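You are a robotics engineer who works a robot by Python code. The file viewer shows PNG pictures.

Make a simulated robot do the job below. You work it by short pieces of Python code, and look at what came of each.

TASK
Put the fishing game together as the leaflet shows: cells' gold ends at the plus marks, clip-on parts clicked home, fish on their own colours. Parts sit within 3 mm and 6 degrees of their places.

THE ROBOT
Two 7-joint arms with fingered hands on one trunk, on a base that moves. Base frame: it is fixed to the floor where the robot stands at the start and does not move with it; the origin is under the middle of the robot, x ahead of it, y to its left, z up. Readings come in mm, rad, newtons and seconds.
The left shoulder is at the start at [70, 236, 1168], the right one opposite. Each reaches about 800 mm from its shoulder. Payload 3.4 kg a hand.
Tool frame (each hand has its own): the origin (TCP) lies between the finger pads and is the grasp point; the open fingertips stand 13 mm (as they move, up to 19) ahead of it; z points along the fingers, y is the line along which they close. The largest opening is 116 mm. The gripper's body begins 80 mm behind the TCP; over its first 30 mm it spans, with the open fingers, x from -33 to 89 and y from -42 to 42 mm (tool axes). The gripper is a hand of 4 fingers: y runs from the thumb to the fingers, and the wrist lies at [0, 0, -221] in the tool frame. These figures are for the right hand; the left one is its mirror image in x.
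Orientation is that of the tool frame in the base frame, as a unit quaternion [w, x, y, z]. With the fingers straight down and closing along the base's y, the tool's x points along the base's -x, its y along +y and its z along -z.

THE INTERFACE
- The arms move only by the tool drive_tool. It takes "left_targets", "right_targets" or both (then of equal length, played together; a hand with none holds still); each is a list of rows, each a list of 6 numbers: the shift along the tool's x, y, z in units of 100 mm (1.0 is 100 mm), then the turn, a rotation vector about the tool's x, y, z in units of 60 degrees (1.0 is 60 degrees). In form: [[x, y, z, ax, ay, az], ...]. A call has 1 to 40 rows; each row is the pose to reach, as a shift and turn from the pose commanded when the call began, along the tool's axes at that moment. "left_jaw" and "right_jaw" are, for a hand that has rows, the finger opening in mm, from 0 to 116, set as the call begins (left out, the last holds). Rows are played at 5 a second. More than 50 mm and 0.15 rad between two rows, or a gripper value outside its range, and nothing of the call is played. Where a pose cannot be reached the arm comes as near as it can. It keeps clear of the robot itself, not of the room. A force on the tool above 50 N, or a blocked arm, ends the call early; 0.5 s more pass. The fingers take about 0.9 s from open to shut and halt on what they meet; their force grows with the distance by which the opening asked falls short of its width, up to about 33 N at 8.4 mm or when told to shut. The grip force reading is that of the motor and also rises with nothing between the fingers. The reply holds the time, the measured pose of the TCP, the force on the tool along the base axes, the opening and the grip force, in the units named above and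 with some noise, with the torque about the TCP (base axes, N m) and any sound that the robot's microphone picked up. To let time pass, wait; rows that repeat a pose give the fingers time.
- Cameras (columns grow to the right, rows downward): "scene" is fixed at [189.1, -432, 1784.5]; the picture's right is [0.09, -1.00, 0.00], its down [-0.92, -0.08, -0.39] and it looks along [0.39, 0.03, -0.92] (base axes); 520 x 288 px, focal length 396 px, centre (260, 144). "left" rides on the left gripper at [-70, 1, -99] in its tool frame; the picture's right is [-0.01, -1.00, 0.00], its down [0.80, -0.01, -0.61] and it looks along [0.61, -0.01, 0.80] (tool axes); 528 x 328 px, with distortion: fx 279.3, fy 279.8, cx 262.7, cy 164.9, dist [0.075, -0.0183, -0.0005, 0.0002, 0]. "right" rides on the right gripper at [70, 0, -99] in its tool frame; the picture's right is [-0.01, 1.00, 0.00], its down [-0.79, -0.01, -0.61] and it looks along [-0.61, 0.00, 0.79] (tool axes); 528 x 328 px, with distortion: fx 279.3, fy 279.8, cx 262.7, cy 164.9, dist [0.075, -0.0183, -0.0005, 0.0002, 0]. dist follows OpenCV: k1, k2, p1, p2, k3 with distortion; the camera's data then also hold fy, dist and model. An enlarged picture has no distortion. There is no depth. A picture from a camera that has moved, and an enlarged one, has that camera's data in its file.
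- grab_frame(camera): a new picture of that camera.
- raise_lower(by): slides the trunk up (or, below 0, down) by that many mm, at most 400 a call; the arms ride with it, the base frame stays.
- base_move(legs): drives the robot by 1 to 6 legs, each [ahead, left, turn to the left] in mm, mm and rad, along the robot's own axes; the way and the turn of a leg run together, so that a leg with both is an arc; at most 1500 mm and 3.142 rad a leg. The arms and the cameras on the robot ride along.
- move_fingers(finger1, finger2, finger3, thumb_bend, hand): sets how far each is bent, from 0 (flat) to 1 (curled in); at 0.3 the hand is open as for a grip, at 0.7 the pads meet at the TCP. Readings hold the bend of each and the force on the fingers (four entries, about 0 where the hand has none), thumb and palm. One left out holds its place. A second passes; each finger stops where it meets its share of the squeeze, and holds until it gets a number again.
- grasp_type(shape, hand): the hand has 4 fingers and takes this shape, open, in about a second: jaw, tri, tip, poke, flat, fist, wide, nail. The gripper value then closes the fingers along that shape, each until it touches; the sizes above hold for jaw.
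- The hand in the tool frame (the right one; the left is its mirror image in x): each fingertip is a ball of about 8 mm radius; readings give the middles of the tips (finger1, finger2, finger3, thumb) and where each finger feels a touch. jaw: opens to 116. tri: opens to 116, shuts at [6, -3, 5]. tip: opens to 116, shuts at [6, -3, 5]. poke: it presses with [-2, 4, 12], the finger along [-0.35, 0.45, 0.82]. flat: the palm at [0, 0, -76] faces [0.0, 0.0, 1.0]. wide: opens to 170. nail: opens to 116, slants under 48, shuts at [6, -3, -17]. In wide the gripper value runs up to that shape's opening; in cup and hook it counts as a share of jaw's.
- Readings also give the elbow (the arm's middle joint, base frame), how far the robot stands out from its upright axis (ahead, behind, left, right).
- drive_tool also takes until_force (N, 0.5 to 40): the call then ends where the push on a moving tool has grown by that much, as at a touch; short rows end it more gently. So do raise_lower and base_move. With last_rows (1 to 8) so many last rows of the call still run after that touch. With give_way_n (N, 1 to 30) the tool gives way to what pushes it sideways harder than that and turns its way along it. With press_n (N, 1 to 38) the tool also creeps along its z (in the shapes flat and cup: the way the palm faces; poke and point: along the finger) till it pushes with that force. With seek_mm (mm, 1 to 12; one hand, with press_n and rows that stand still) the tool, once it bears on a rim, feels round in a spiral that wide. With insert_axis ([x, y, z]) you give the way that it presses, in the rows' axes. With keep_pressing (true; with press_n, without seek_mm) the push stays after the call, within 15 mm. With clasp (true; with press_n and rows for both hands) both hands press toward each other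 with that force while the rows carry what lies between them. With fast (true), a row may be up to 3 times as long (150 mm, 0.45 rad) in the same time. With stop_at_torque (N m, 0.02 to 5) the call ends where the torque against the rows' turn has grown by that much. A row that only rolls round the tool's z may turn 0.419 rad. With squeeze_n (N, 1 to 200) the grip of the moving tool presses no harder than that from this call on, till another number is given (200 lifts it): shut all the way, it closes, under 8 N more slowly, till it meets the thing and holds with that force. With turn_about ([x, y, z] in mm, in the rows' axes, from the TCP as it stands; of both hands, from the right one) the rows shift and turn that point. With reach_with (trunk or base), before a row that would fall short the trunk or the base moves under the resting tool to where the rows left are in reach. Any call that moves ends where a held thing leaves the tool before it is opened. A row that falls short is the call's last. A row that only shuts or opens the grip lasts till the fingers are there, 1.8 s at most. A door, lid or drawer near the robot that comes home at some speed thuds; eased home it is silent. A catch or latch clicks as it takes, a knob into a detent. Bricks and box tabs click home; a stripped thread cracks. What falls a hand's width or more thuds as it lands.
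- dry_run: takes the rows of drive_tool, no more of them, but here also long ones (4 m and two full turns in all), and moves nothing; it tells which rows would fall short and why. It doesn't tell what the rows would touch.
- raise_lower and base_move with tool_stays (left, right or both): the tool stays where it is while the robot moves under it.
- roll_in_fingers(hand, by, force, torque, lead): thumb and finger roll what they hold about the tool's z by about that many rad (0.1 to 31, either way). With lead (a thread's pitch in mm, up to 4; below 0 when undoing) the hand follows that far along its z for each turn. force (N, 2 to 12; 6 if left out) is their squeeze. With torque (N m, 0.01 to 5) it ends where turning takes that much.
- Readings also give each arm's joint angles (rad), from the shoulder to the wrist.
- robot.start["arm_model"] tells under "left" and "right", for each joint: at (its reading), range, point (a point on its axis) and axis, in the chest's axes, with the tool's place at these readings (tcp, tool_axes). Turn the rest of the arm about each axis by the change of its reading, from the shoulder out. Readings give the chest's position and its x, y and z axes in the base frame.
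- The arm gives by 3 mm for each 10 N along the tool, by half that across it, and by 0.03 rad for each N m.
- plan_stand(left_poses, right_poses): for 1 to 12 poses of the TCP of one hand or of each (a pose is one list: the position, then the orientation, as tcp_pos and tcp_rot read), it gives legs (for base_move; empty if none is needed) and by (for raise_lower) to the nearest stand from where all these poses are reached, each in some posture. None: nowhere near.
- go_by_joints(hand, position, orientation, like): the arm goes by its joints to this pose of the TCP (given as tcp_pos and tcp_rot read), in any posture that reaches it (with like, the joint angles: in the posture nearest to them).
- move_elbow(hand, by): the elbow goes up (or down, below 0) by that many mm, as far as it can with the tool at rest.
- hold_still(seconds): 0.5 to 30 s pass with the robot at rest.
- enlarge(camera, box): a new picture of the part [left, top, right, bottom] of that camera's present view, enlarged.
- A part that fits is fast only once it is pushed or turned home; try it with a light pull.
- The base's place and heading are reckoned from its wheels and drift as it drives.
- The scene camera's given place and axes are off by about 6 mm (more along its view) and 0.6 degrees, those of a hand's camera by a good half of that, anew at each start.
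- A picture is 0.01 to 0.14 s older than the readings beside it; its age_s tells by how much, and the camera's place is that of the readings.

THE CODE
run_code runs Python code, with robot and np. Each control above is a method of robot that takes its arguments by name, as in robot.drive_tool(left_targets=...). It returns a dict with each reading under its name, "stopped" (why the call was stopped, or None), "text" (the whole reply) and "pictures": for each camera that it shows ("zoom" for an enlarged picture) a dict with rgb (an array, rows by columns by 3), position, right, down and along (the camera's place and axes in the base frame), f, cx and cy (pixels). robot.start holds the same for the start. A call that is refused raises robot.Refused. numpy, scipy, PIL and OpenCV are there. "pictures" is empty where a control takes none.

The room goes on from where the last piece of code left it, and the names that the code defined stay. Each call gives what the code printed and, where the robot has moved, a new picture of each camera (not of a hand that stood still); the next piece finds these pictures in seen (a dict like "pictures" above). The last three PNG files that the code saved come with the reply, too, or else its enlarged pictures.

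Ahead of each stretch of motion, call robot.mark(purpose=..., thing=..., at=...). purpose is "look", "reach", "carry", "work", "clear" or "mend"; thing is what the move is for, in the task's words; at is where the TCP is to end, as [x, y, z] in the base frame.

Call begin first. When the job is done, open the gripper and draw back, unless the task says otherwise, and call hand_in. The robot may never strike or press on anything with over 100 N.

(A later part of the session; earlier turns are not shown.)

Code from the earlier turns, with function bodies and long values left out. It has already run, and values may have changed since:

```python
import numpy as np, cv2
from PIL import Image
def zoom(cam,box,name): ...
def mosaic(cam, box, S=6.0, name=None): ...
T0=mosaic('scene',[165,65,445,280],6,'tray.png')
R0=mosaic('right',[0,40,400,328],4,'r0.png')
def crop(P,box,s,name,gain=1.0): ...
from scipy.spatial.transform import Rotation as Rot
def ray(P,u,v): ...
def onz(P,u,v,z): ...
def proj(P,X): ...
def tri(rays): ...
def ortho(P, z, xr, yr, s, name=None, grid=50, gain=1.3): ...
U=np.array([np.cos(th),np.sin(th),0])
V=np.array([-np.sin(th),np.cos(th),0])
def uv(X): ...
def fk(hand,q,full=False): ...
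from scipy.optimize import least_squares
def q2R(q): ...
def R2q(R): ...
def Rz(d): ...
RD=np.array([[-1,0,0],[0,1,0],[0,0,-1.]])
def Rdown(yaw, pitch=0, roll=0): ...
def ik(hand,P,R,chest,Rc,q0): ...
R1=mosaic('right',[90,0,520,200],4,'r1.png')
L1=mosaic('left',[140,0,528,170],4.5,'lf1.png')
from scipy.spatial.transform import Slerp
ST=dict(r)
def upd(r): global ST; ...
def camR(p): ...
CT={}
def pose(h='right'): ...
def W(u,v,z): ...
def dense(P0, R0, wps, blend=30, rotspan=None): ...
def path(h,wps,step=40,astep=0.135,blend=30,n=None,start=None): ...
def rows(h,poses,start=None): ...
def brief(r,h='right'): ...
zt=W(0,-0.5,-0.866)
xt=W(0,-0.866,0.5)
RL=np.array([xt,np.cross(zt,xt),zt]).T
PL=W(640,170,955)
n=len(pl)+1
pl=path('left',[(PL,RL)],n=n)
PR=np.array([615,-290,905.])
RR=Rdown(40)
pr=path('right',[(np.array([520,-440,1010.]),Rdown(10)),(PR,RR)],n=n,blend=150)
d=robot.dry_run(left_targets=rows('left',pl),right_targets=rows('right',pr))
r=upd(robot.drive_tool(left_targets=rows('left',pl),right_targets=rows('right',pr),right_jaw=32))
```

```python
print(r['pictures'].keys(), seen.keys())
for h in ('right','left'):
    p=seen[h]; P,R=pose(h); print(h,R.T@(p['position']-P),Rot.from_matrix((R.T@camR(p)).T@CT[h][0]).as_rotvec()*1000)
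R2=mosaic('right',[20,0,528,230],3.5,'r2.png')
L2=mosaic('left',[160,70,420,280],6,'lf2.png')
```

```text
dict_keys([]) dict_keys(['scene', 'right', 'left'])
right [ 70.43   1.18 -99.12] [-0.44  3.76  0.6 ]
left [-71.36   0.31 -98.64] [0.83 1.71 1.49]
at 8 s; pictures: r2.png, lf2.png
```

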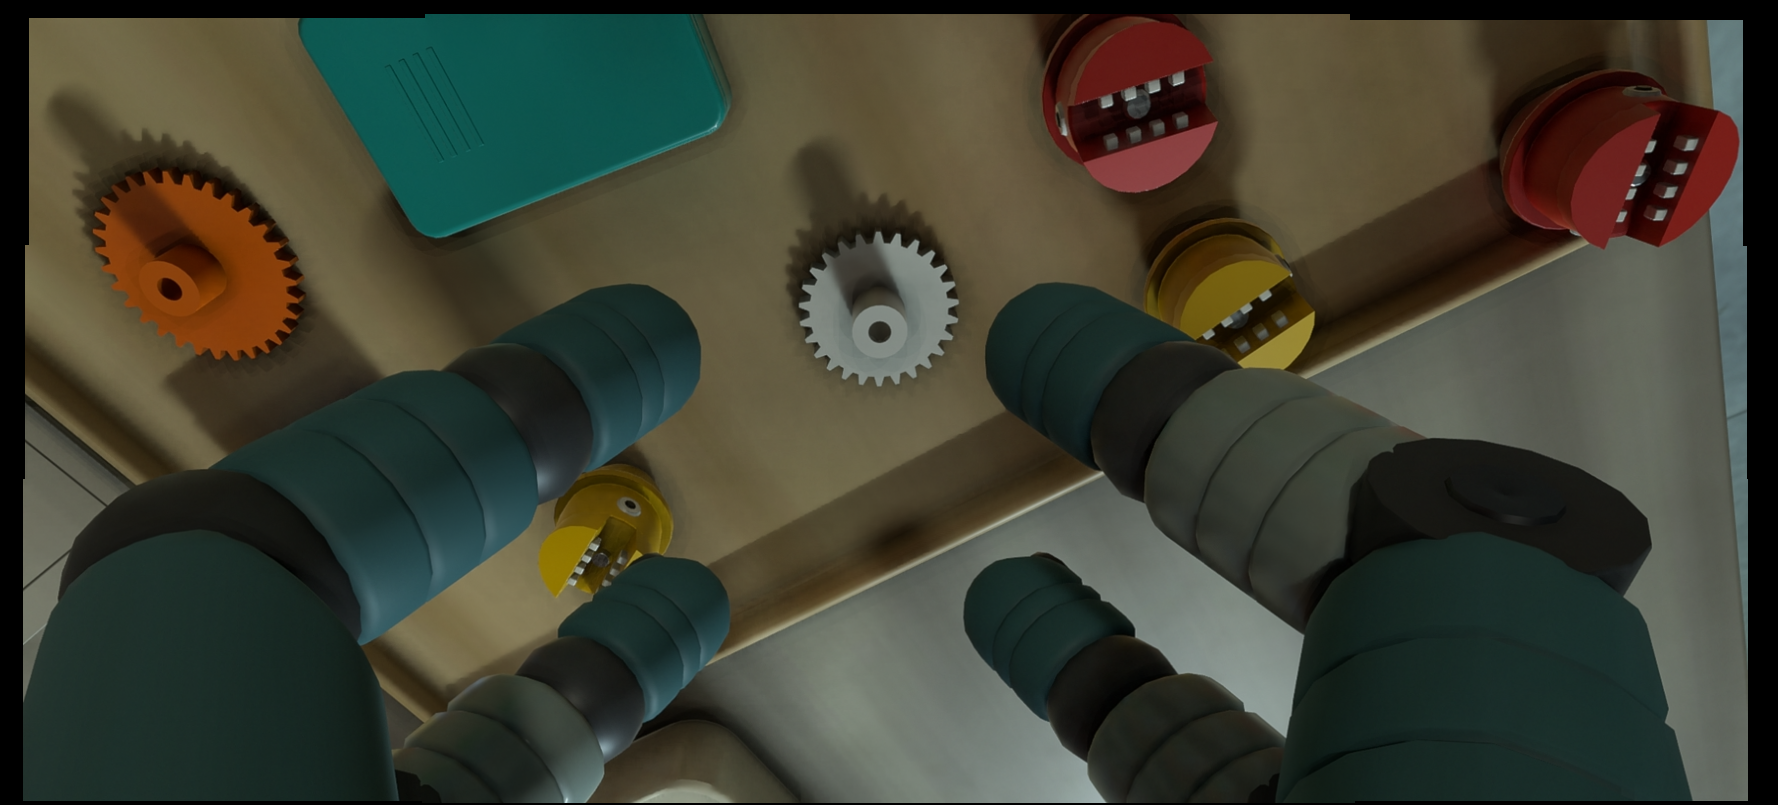

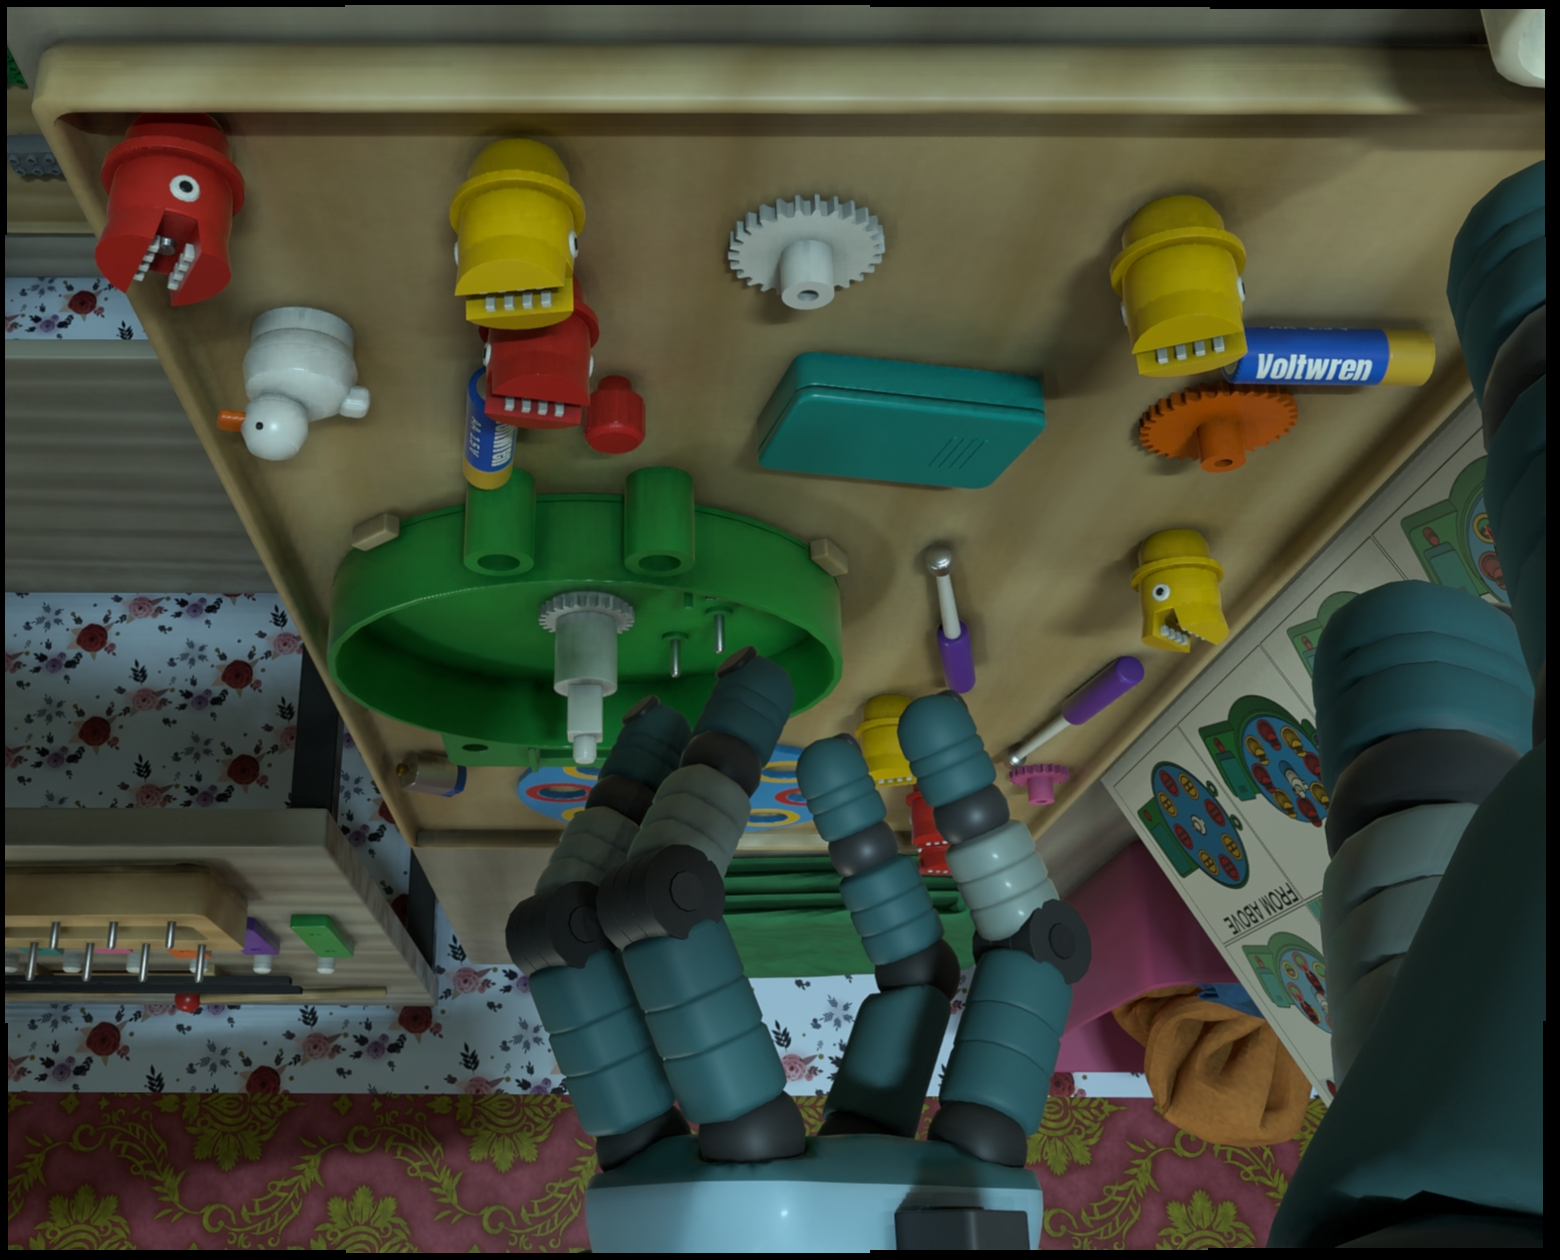

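```python
from scipy.ndimage import map_coordinates, gaussian_filter
VIEWS={'T0':('scene',T0),'R0':('right0',R0),'R1':('right',R1),'L1':('left',L1),'R2':('right',R2),'L2':('left',L2)}
def samp(P,pts,sig=0.8):
    key='_g%g'%sig
    if key not in P: P[key]=cv2.GaussianBlur(np.sqrt(P['rgb'].astype(np.float32))*16,(0,0),sig)
    pts=pts.astype(np.float32)
    return cv2.remap(P[key],pts[...,0]-0.5,pts[...,1]-0.5,cv2.INTER_LINEAR)
def edges(P,pts,nrm,rng,sig=0.8):
    s=np.arange(-rng-1,rng+1.01,0.25)
    I=samp(P,pts[:,None,:]+s[None,:,None]*nrm[:,None,:],sig)
    G=np.linalg.norm(I[:,4:]-I[:,:-4],axis=-1); s2=s[2:-2]
    Gw=G*np.exp(-0.5*(s2/(rng*1.2))**2)
    k=Gw.argmax(1); return s2[k],G[np.arange(len(k)),k]
def fitcirc(P,uv0,z,r,arc=None,rng=5,free_r=True,N=72):
    C=onz(P,*uv0,z); ang=np.linspace(0,2*np.pi,N,endpoint=False) if arc is None else np.radians(arc)
    E=np.stack([np.cos(ang),np.sin(ang),0*ang],-1); T=np.stack([-np.sin(ang),np.cos(ang),0*ang],-1)
    x=np.array([C[0],C[1],r])
    for it,rg in enumerate((rng,rng*0.6,2.0)):
        X=np.array([x[0],x[1],z])+x[2]*E; p=proj(P,X); t=proj(P,X+0.01*T)-p; t/=np.linalg.norm(t,axis=1)[:,None]; n=np.stack([t[:,1],-t[:,0]],-1)
        s,g=edges(P,p,n,rg); q=p+s[:,None]*n; w=np.sqrt(np.clip(g/np.median(g),0,1.2))
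        f=lambda y:np.r_[w*np.sum((proj(P,np.array([y[0],y[1],z])+y[2]*E)-q)*n,1),(0 if free_r else 300)*(y[2]-r)]
        so=least_squares(f,x,loss='soft_l1',f_scale=0.3); x=so.x
    C=np.array([x[0],x[1],z]); return proj(P,C),x[2],np.median(np.abs(so.fun)),C
def sheet(items,name,half=30,s=5,cols=6,gain=1.5):
    tiles=[]
    for lab,P,c,*extra in items:
        M=np.array([[s,0,s*(half-c[0]+0.5)-0.5],[0,s,s*(half-c[1]+0.5)-0.5]],float)
        im=cv2.warpAffine(P['rgb'],M,(2*half*s,2*half*s),flags=cv2.INTER_CUBIC)
        im=(255*((im/255.*gain).clip(0,1))**0.75).astype(np.uint8)
        m=half*s
        for a,b in (((m-12,m),(m-3,m)),((m+3,m),(m+12,m)),((m,m-12),(m,m-3)),((m,m+3),(m,m+12))): cv2.line(im,a,b,(255,0,255),1)
        for e in extra:
            for q in e: cv2.circle(im,(int(round(m+s*(q[0]-c[0]))),int(round(m+s*(q[1]-c[1])))),1,(0,255,255),-1)
        cv2.putText(im,lab,(3,14),0,0.5,(255,255,0),1); im[-1]=0; im[:,-1]=0; tiles.append(im)
    while len(tiles)%cols: tiles.append(np.zeros_like(tiles[0]))
    Image.fromarray(np.vstack([np.hstack(tiles[i:i+cols]) for i in range(0,len(tiles),cols)])).save(name)
def circ(C,r,N=48):
    a=np.linspace(0,2*np.pi,N,endpoint=False); return np.array(C)+r*np.stack([np.cos(a),np.sin(a),0*a],-1)
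OBS={}
picks={
'white':(793,5.2,{'T0':(325,388),'R0':(1249,719),'L1':(202,239),'R2':(879,332),'L2':(807,293)}),
'orange':(793,5.2,{'T0':(605,239),'R0':(991,840),'R2':(170,289),'L2':(1223,462)}),
'pink':(793,5.2,{'T0':(1374,472),'R1':(515,734)}),
'hold1':(803,10.2,{'T0':(553,545),'R0':(996,620),'R1':(1514,260),'L1':(692,371),'L2':(659,562)}),
'hold2':(803,10.2,{'T0':(508,639),'R0':(1033,531),'R1':(1588,82),'L1':(681,530),'L2':(498,562)})}
items=[]
for k,(z,rr,d) in picks.items():
    for v,p in d.items():
        P=VIEWS[v][1]; c,r_,e,C=fitcirc(P,p,z,rr,rng=3.5); OBS[(k,v)]=c; print(k,v,c,round(r_,2),round(e,2))
        items.append((k+' '+v,P,c,proj(P,circ(C,r_))))
sheet(items,'s.png',half=48,s=3)
pp={'pin1':{'T0':(785,596),'R0':(745,587),'R1':(1145,335),'L1':(1079,271),'L2':(720,650)},
'pin2':{'T0':(826,648),'R0':(687,545),'R1':(1071,289),'L1':(1161,327),'L2':(675,674)},
'pin3':{'T0':(811,719),'R0':(682,478),'R1':(1072,178),'L1':(1149,440)},
'spin':{'T0':(740,656),'R0':(753,571),'R1':(1252,213),'L1':(1068,503),'L2':(583,759)},
'plus1':{'T0':(991,749),'R0':(478,461),'R1':(807,252),'L1':(1439,360)},
'plus2':{'T0':(1031,765),'R0':(428,448),'R1':(748,253),'L1':(1505,361)},
'min1':{'T0':(962,824),'R1':(812,123)},'min2':{'T0':(1002,842),'R1':(749,124),'L1':(1447,481)}}
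sheet([(k+' '+v,VIEWS[v][1],p) for k,d in pp.items() for v,p in d.items()],'s2.png',half=22,s=6)
```

```text
white T0 [324.77 387.75] 6.01 0.14
white R0 [1246.75  717.21] 4.25 0.57
white L1 [202.81 239.84] 6.09 0.08
white R2 [879.79 332.11] 6.27 0.12
white L2 [808.   295.72] 6.27 0.14
orange T0 [604.48 242.38] 4.19 0.59
orange R0 [991.77 837.41] 4.46 0.44
orange R2 [169.91 289.24] 6.26 0.17
orange L2 [1223.54  462.83] 6.17 0.13
pink T0 [1374.2   472.18] 6.13 0.21
pink R1 [515.51 734.21] 6.29 0.19
hold1 T0 [553.92 546.16] 10.33 0.22
hold1 R0 [996.05 620.87] 10.76 0.17
hold1 R1 [1513.25  261.54] 10.93 0.25
hold1 L1 [693.23 371.59] 10.72 0.22
hold1 L2 [659.67 563.17] 11.11 0.17
hold2 T0 [507.97 640.37] 10.54 0.22
hold2 R0 [1032.51  533.89] 10.73 0.15
hold2 R1 [1588.13   82.47] 10.85 0.25
hold2 L1 [682.72 530.18] 10.63 0.16
hold2 L2 [498.9  562.66] 11.07 0.1
at 8 s; pictures: s.png, s2.png
```

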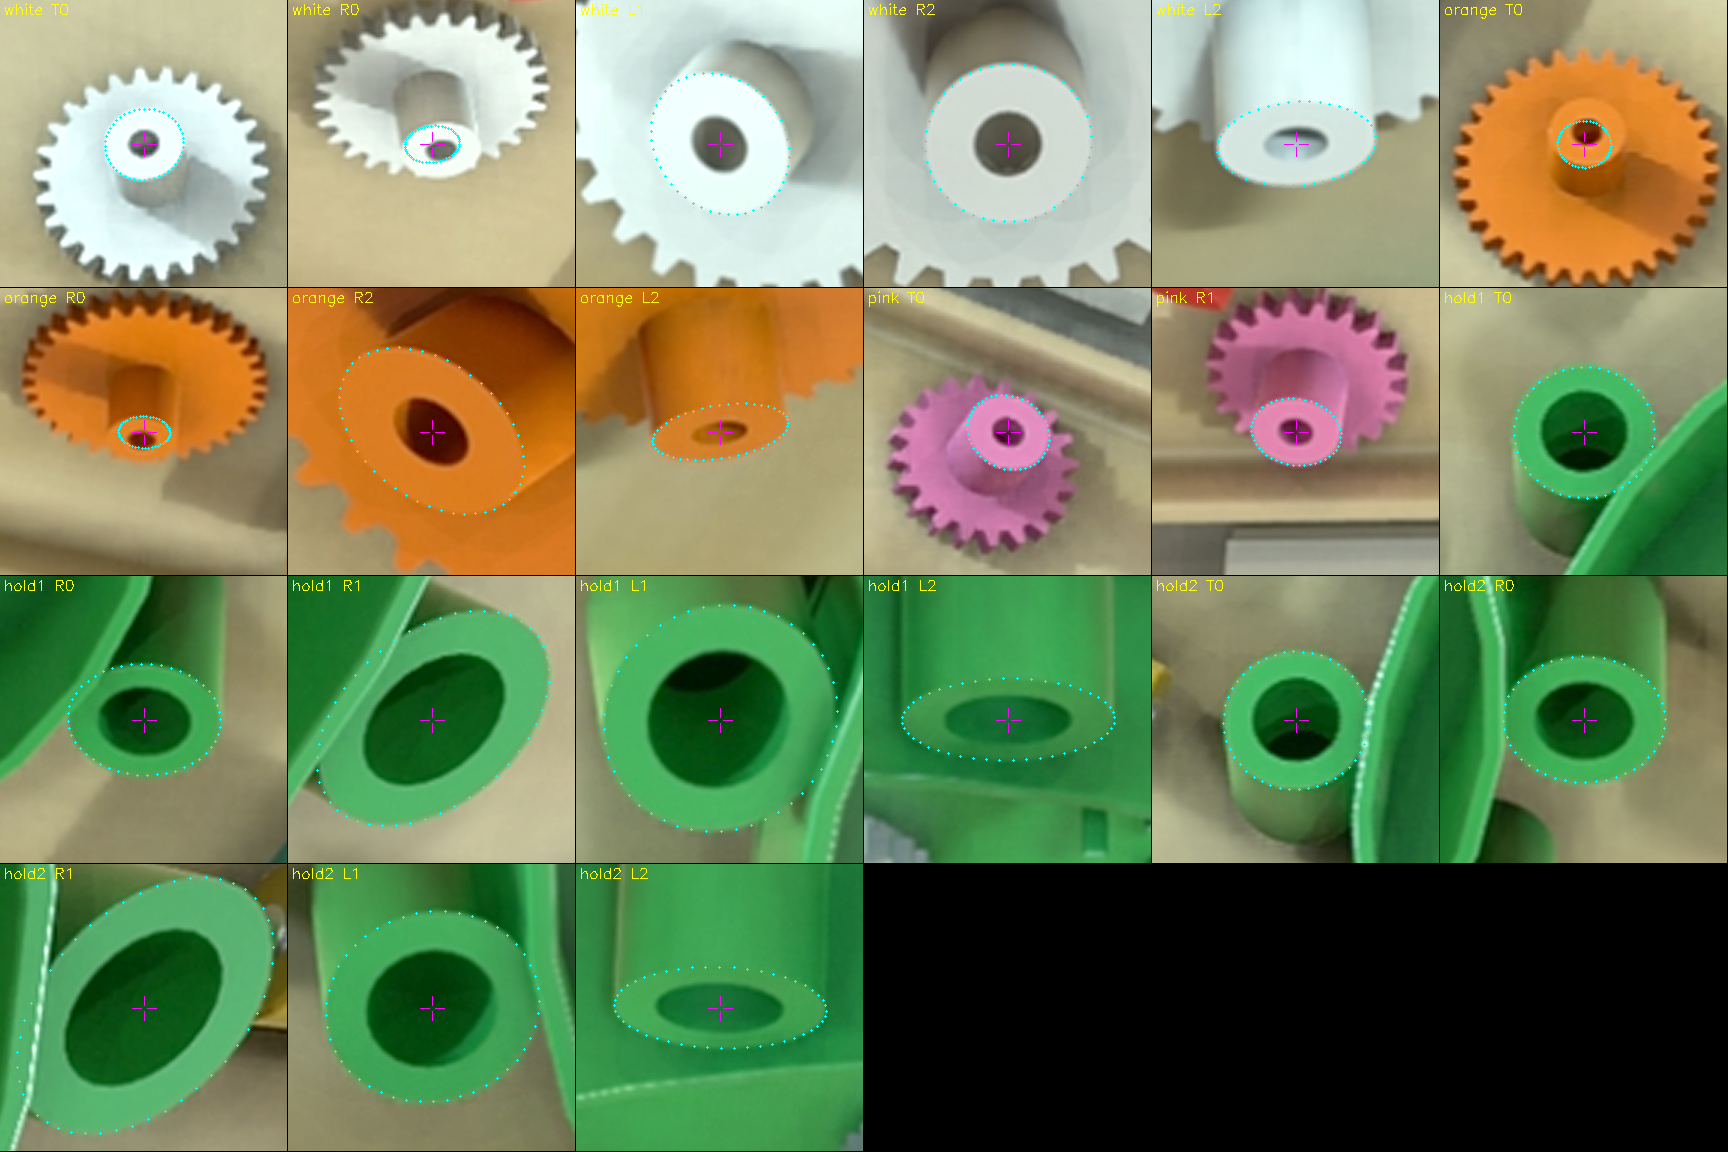

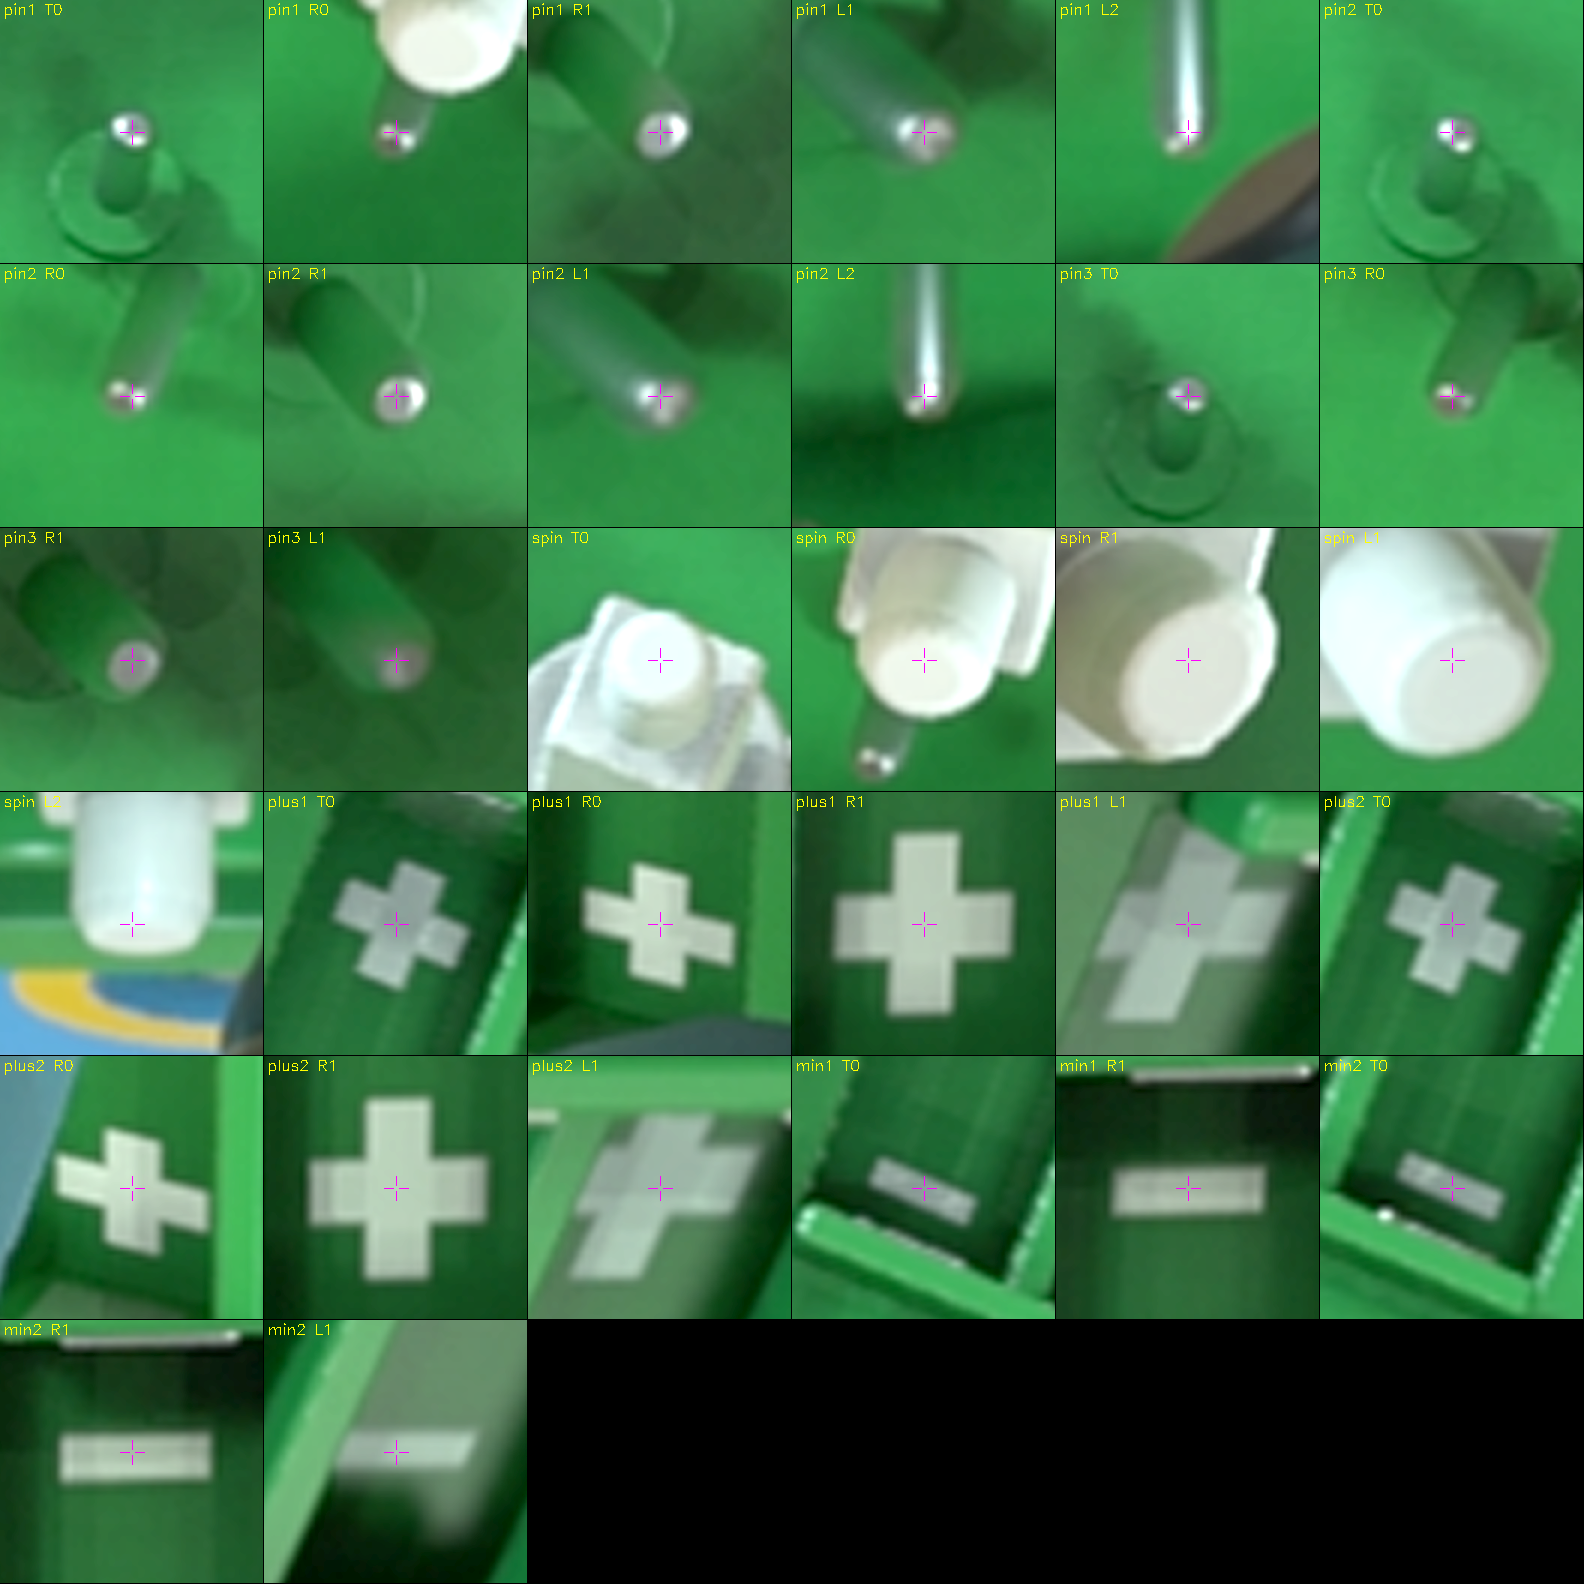

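```python
cor={'pin1':{'T0':(0,-1),'R0':(0,4),'R1':(2,3),'L1':(2,3),'L2':(-2,12)},'pin2':{'T0':(3,1),'R0':(-4,2),'R1':(2,3),'L1':(4,4),'L2':(2,10)},
'pin3':{'T0':(-1,-3),'R0':(0,2),'R1':(1,6),'L1':(2,3)},'spin':{'T0':(-2,-8),'R0':(2,14),'R1':(10,14),'L1':(14,22),'L2':(10,16)},
'plus1':{'T0':(5,1),'R0':(-1,1),'R1':(0,-1),'L1':(-4,0)},'plus2':{'T0':(2,4),'R0':(1,4),'R1':(2,0),'L1':(-6,-8)},'min1':{'T0':(-1,3),'R1':(1,2)},'min2':{'T0':(-1,-2),'R1':(4,5),'L1':(-5,-2)}}
for k,d in cor.items():
    for v,c in d.items(): OBS[(k,v)]=np.array(pp[k][v])+np.array(c)/6
for k,v,p in (('white','R0',(1249.5,719)),('orange','T0',(605,239.5)),('orange','R0',(991,840))):
    c,r_,e,C=fitcirc(VIEWS[v][1],p,793,2.55,rng=2.5); OBS[(k,v)]=c; print(k,v,c,r_,e)
rings={'ring0':((1260,707),(511,448)),'ring1':((1369,714),(394,492)),'ring2':((1452,794),(261,443)),'ring3':((1459,903),(178,320)),'ring4':((1383,976),(202,180)),'ring5':((1270,967),(336,119)),'ring6':((1187,883),(490,187)),'ring7':((1185,775),(556,328))}
for k,(a,b) in rings.items():
    for v,p in (('T0',a),('R1',b)):
        c,r_,e,C=fitcirc(VIEWS[v][1],p,780,18.3,rng=5); OBS[(k,v)]=c; print(k,v,c,round(r_,2),round(e,2))
VN={}  # per view noise corrections
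EXT={'scene':np.zeros(6),'right':np.zeros(6),'left':np.zeros(6),'odo':np.zeros(3)}
LM={}
def campose(kind,P,ext=None,vn=None):
    ext=ext or EXT
    C=np.array(P['position'],float)
    if '_R' not in P: P['_R']=camR(P)
    R=P['_R']; e=ext[kind.rstrip('0')].copy()
    if vn is not None: e=e+vn
    C=C+R@e[:3]; R=R@Rot.from_rotvec(e[3:]/1000).as_matrix()
    if kind.endswith('0') or kind=='scene':
        o=ext['odo']; Q=Rz(np.degrees(o[2]/1000)); c0=np.array([265,-155,0.])
        C=Q@(C-c0)+c0+np.array([o[0],o[1],0]); R=Q@R
    return C,R
def cal(v,kind=None):
    if isinstance(v,str): kind,P=VIEWS[v]; vn=VN.get(v)
    else: P=v; vn=None
    C,R=campose(kind,P,None,vn); Q=dict(P); Q.update(position=C,right=R[:,0],down=R[:,1],along=R[:,2]); Q.pop('_R',None); return Q
SIGV=np.array([.3,.3,.3,.8,.8,.8]); EXTRA=[]
def BA(verbose=True,spx=0.5):
    names=sorted({k for k,v in OBS}); vs=sorted({v for k,v in OBS})
    names=[k for k in names if sum(1 for (a,b) in OBS if a==k)>=2]
    for k in names:
        if k not in LM: LM[k]=tri([ray(cal(v),*OBS[(k,v)]) for v in vs if (k,v) in OBS])[0]
    x0=np.r_[EXT['scene'],EXT['right'],EXT['left'],EXT['odo'],np.concatenate([VN.get(v,np.zeros(6)) for v in vs]),np.concatenate([LM[k] for k in names])]
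    nv=len(vs); byv={v:[(i,OBS[(k,v)]) for i,k in enumerate(names) if (k,v) in OBS] for v in vs}
    def un(x): return {'scene':x[:6],'right':x[6:12],'left':x[12:18],'odo':x[18:21]},x[21:21+6*nv].reshape(-1,6),x[21+6*nv:].reshape(-1,3)
    def res(x):
        ext,vn,X=un(x); out=[]
        for j,v in enumerate(vs):
            if not byv[v]: continue
            kind,P=VIEWS[v]; C,R=campose(kind,P,ext,vn[j]); d=(X[[i for i,_ in byv[v]]]-C)@R
            sg=np.maximum(spx,0.06*P['f']/d[:,2:3])
            out.append(((np.array([P['cx'],P['cy']])+P['f']*d[:,:2]/d[:,2:3]-np.array([o for _,o in byv[v]]))/sg).ravel())
        out+= [ext['scene']/[4,4,7,7,7,7],ext['right']/[2.5,2.5,3,4,4,4],ext['left']/[2.5,2.5,3,4,4,4],ext['odo']/[8,8,10],(vn/SIGV).ravel()]
        D=dict(zip(names,X))
        for f in EXTRA: out.append(np.atleast_1d(f(D,ext)))
        return np.concatenate(out)
    so=least_squares(res,x0,x_scale='jac',max_nfev=30); ext,vn,X=un(so.x)
    EXT.update(ext); VN.update(dict(zip(vs,vn))); LM.update(dict(zip(names,X)))
    sd=np.sqrt(np.diag(np.linalg.inv(so.jac.T@so.jac))); se,_,sX=un(sd)
    print('cost',round(2*so.cost,1),'dof',len(so.fun)-len(x0))
    for k in EXT: print(k,EXT[k],se[k])
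    if verbose:
        for v in vs: print(v,VN[v])
        for i,k in enumerate(names): print(k,LM[k],sX[i])
    for (k,v),o in OBS.items():
        if k in names:
            e=proj(cal(v),LM[k])-o
            if np.linalg.norm(e)>1.5: print('  res',k,v,e)
EXTRA.append(lambda D,e:np.array([D['ring%d'%i][2]-D['ring0'][2] for i in range(1,8)]+[D['pin1'][2]-D['pin2'][2],D['pin1'][2]-D['pin3'][2],D['hold1'][2]-D['hold2'][2],D['white'][2]-D['orange'][2],D['white'][2]-D['pink'][2]])/0.15)
BA()
```

```text
white R0 [1249.96  719.39] 2.3675381202204284 0.019395561020454474
orange T0 [605.54 238.34] 2.25263843742924 0.21669236452071308
orange R0 [990.97 840.28] 2.177802045075012 0.17371766795760135
ring0 T0 [1260.28  706.78] 18.02 0.15
ring0 R1 [510.6  450.28] 18.69 0.18
ring1 T0 [1369.31  714.42] 18.26 0.04
ring1 R1 [393.6  493.56] 18.87 0.22
ring2 T0 [1451.69  794.6 ] 18.02 0.19
ring2 R1 [261.84 445.  ] 18.57 0.15
ring3 T0 [1459.06  903.14] 18.25 0.03
ring3 R1 [179.04 321.97] 18.83 0.03
ring4 T0 [1383.83  976.59] 18.09 0.22
ring4 R1 [202.38 182.42] 18.69 0.14
ring5 T0 [1270.13  968.07] 18.29 0.05
ring5 R1 [336.31 121.33] 18.81 0.23
ring6 T0 [1188.    883.36] 18.12 0.18
ring6 R1 [489.37 189.2 ] 18.76 0.17
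ring7 T0 [1185.21  775.45] 18.26 0.01
ring7 R1 [555.9  330.42] 18.9 0.08
cost 46.1 dof 87
scene [-3.59  2.18 -6.31  0.2  -2.05 -3.77] [2.06 2.24 1.95 2.25 2.16 2.27]
right [-0.07  3.22  4.58  5.99 -5.92 -4.3 ] [0.88 1.1  1.19 1.34 1.53 1.75]
left [ 1.68  0.98 -1.76  5.19 -4.35  0.63] [0.99 1.28 1.26 1.45 1.71 1.51]
odo [-3.09  1.81 -0.39] [0.87 0.88 1.47]
L1 [ 0.04  0.08 -0.02 -0.1   0.43 -0.42]
L2 [-0.01 -0.06  0.    0.31 -0.6   0.44]
R0 [-0.02  0.15 -0.18 -0.37 -0.25 -0.15]
R1 [ 0.03 -0.1   0.24  0.61  0.05 -0.  ]
R2 [-0.02 -0.   -0.01  0.01 -0.03 -0.02]
T0 [-0.02  0.01 -0.01  0.   -0.03 -0.05]
hold1 [ 555.2  -385.78  811.69] [0.5  0.74 1.61]
hold2 [ 509.9  -369.9   811.65] [0.44 0.67 1.61]
min1 [ 449.28 -570.15  798.25] [0.72 0.93 2.29]
min2 [ 443.42 -587.15  797.74] [0.64 0.96 1.74]
orange [ 716.64 -395.14  799.95] [0.8  1.   1.56]
pin1 [ 544.23 -488.92  803.34] [0.56 0.88 1.65]
pin2 [ 521.52 -508.48  803.32] [0.56 0.89 1.66]
pin3 [ 488.9  -503.26  803.32] [0.53 0.85 1.66]
pink [ 628.61 -751.47  799.94] [1.06 1.47 1.56]
plus1 [ 483.84 -582.21  798.07] [0.64 0.98 1.71]
plus2 [ 477.92 -599.32  798.13] [0.66 1.01 1.72]
ring0 [ 516.15 -700.49  789.55] [0.94 1.29 1.96]
ring1 [ 516.95 -747.97  789.55] [1.01 1.42 1.96]
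ring2 [ 483.8  -782.    789.55] [1.04 1.48 1.96]
ring3 [ 436.37 -782.58  789.55] [1.02 1.43 1.96]
ring4 [ 402.25 -749.45  789.55] [0.96 1.32 1.96]
ring5 [ 401.58 -701.99  789.55] [0.88 1.19 1.96]
ring6 [ 434.59 -668.03  789.55] [0.82 1.14 1.96]
ring7 [ 482.09 -667.36  789.55] [0.85 1.18 1.96]
spin [ 500.73 -469.1   845.04] [0.5  0.8  1.62]
white [ 627.82 -273.23  799.93] [0.63 0.72 1.55]
at 8 s; pictures: none, as the robot has not moved
```

```python
HE=[]  # hand-eye samples (reading vs camera pose)
def addHE(rd,p):
    Rt=q2R(rd['right_tcp_rot']); HE.append((Rt.T@camR(p),Rt.T@(p['position']-np.array(rd['right_tcp_pos']))))
addHE(robot.start,robot.start['pictures']['right']); addHE({'right_tcp_rot':[0.0,0.172,0.985,0.002],'right_tcp_pos':[433.5,-600.15,1053.25]},R1); addHE(ST,R2)
RCT=Rot.from_matrix(np.array([h[0] for h in HE])).mean().as_matrix(); TCT=np.array([70.2,0.2,-98.7])
print(RCT.T.round(4).tolist())
def toolpose(p):
    R=camR(p)@RCT.T; return np.array(p['position'])-R@TCT,R
def sphere_outline(P,C,r,N=60):
    d=C-P['position']; D=np.linalg.norm(d); d=d/D; a=np.cross(d,[0,0,1.]); a/=np.linalg.norm(a); b=np.cross(d,a)
    t=np.linspace(0,2*np.pi,N,endpoint=False)[:,None]; k=np.sqrt(1-(r/D)**2)
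    return proj(P,C-d*r*r/D+r*k*(np.cos(t)*a+np.sin(t)*b))
Pt,Rt=toolpose(R2); print(Pt)
c2=cal('R2'); cl=cal('L2'); items=[]
tips=np.array([[19,24,5],[-19,24,5],[-19,-24,5],[19,-24,5.]])
for i,t in enumerate(tips):
    C=Pt+Rt@t; items.append(('tip%d'%i,c2,proj(c2,C),sphere_outline(c2,C,8)))
for i,t in enumerate(tips):
    C=Pt+Rt@t; items.append(('tip%d'%i,cl,proj(cl,C),sphere_outline(cl,C,8)))
sheet(items,'s.png',half=100,s=2,cols=4,gain=2)
w=LM['white']; items=[]
for v in ('L2','L1','R2','R0'):
    c=cal(v); items.append((v,c,proj(c,w-[0,0,10]),proj(c,circ(w,5.9)),proj(c,circ(w-[0,0,12],5.9)),proj(c,circ(w-[0,0,12],17.3,90)),proj(c,circ(w-[0,0,16],17.3,90))))
sheet(items,'s2.png',half=100,s=4,cols=2,gain=1.3)
```

```text
[[-0.0086, 1.0, -0.0004], [-0.7951, -0.0071, -0.6064], [-0.6064, -0.0049, 0.7951]]
[ 615.44 -289.19  903.8 ]
at 8 s; pictures: s.png, s2.png
```

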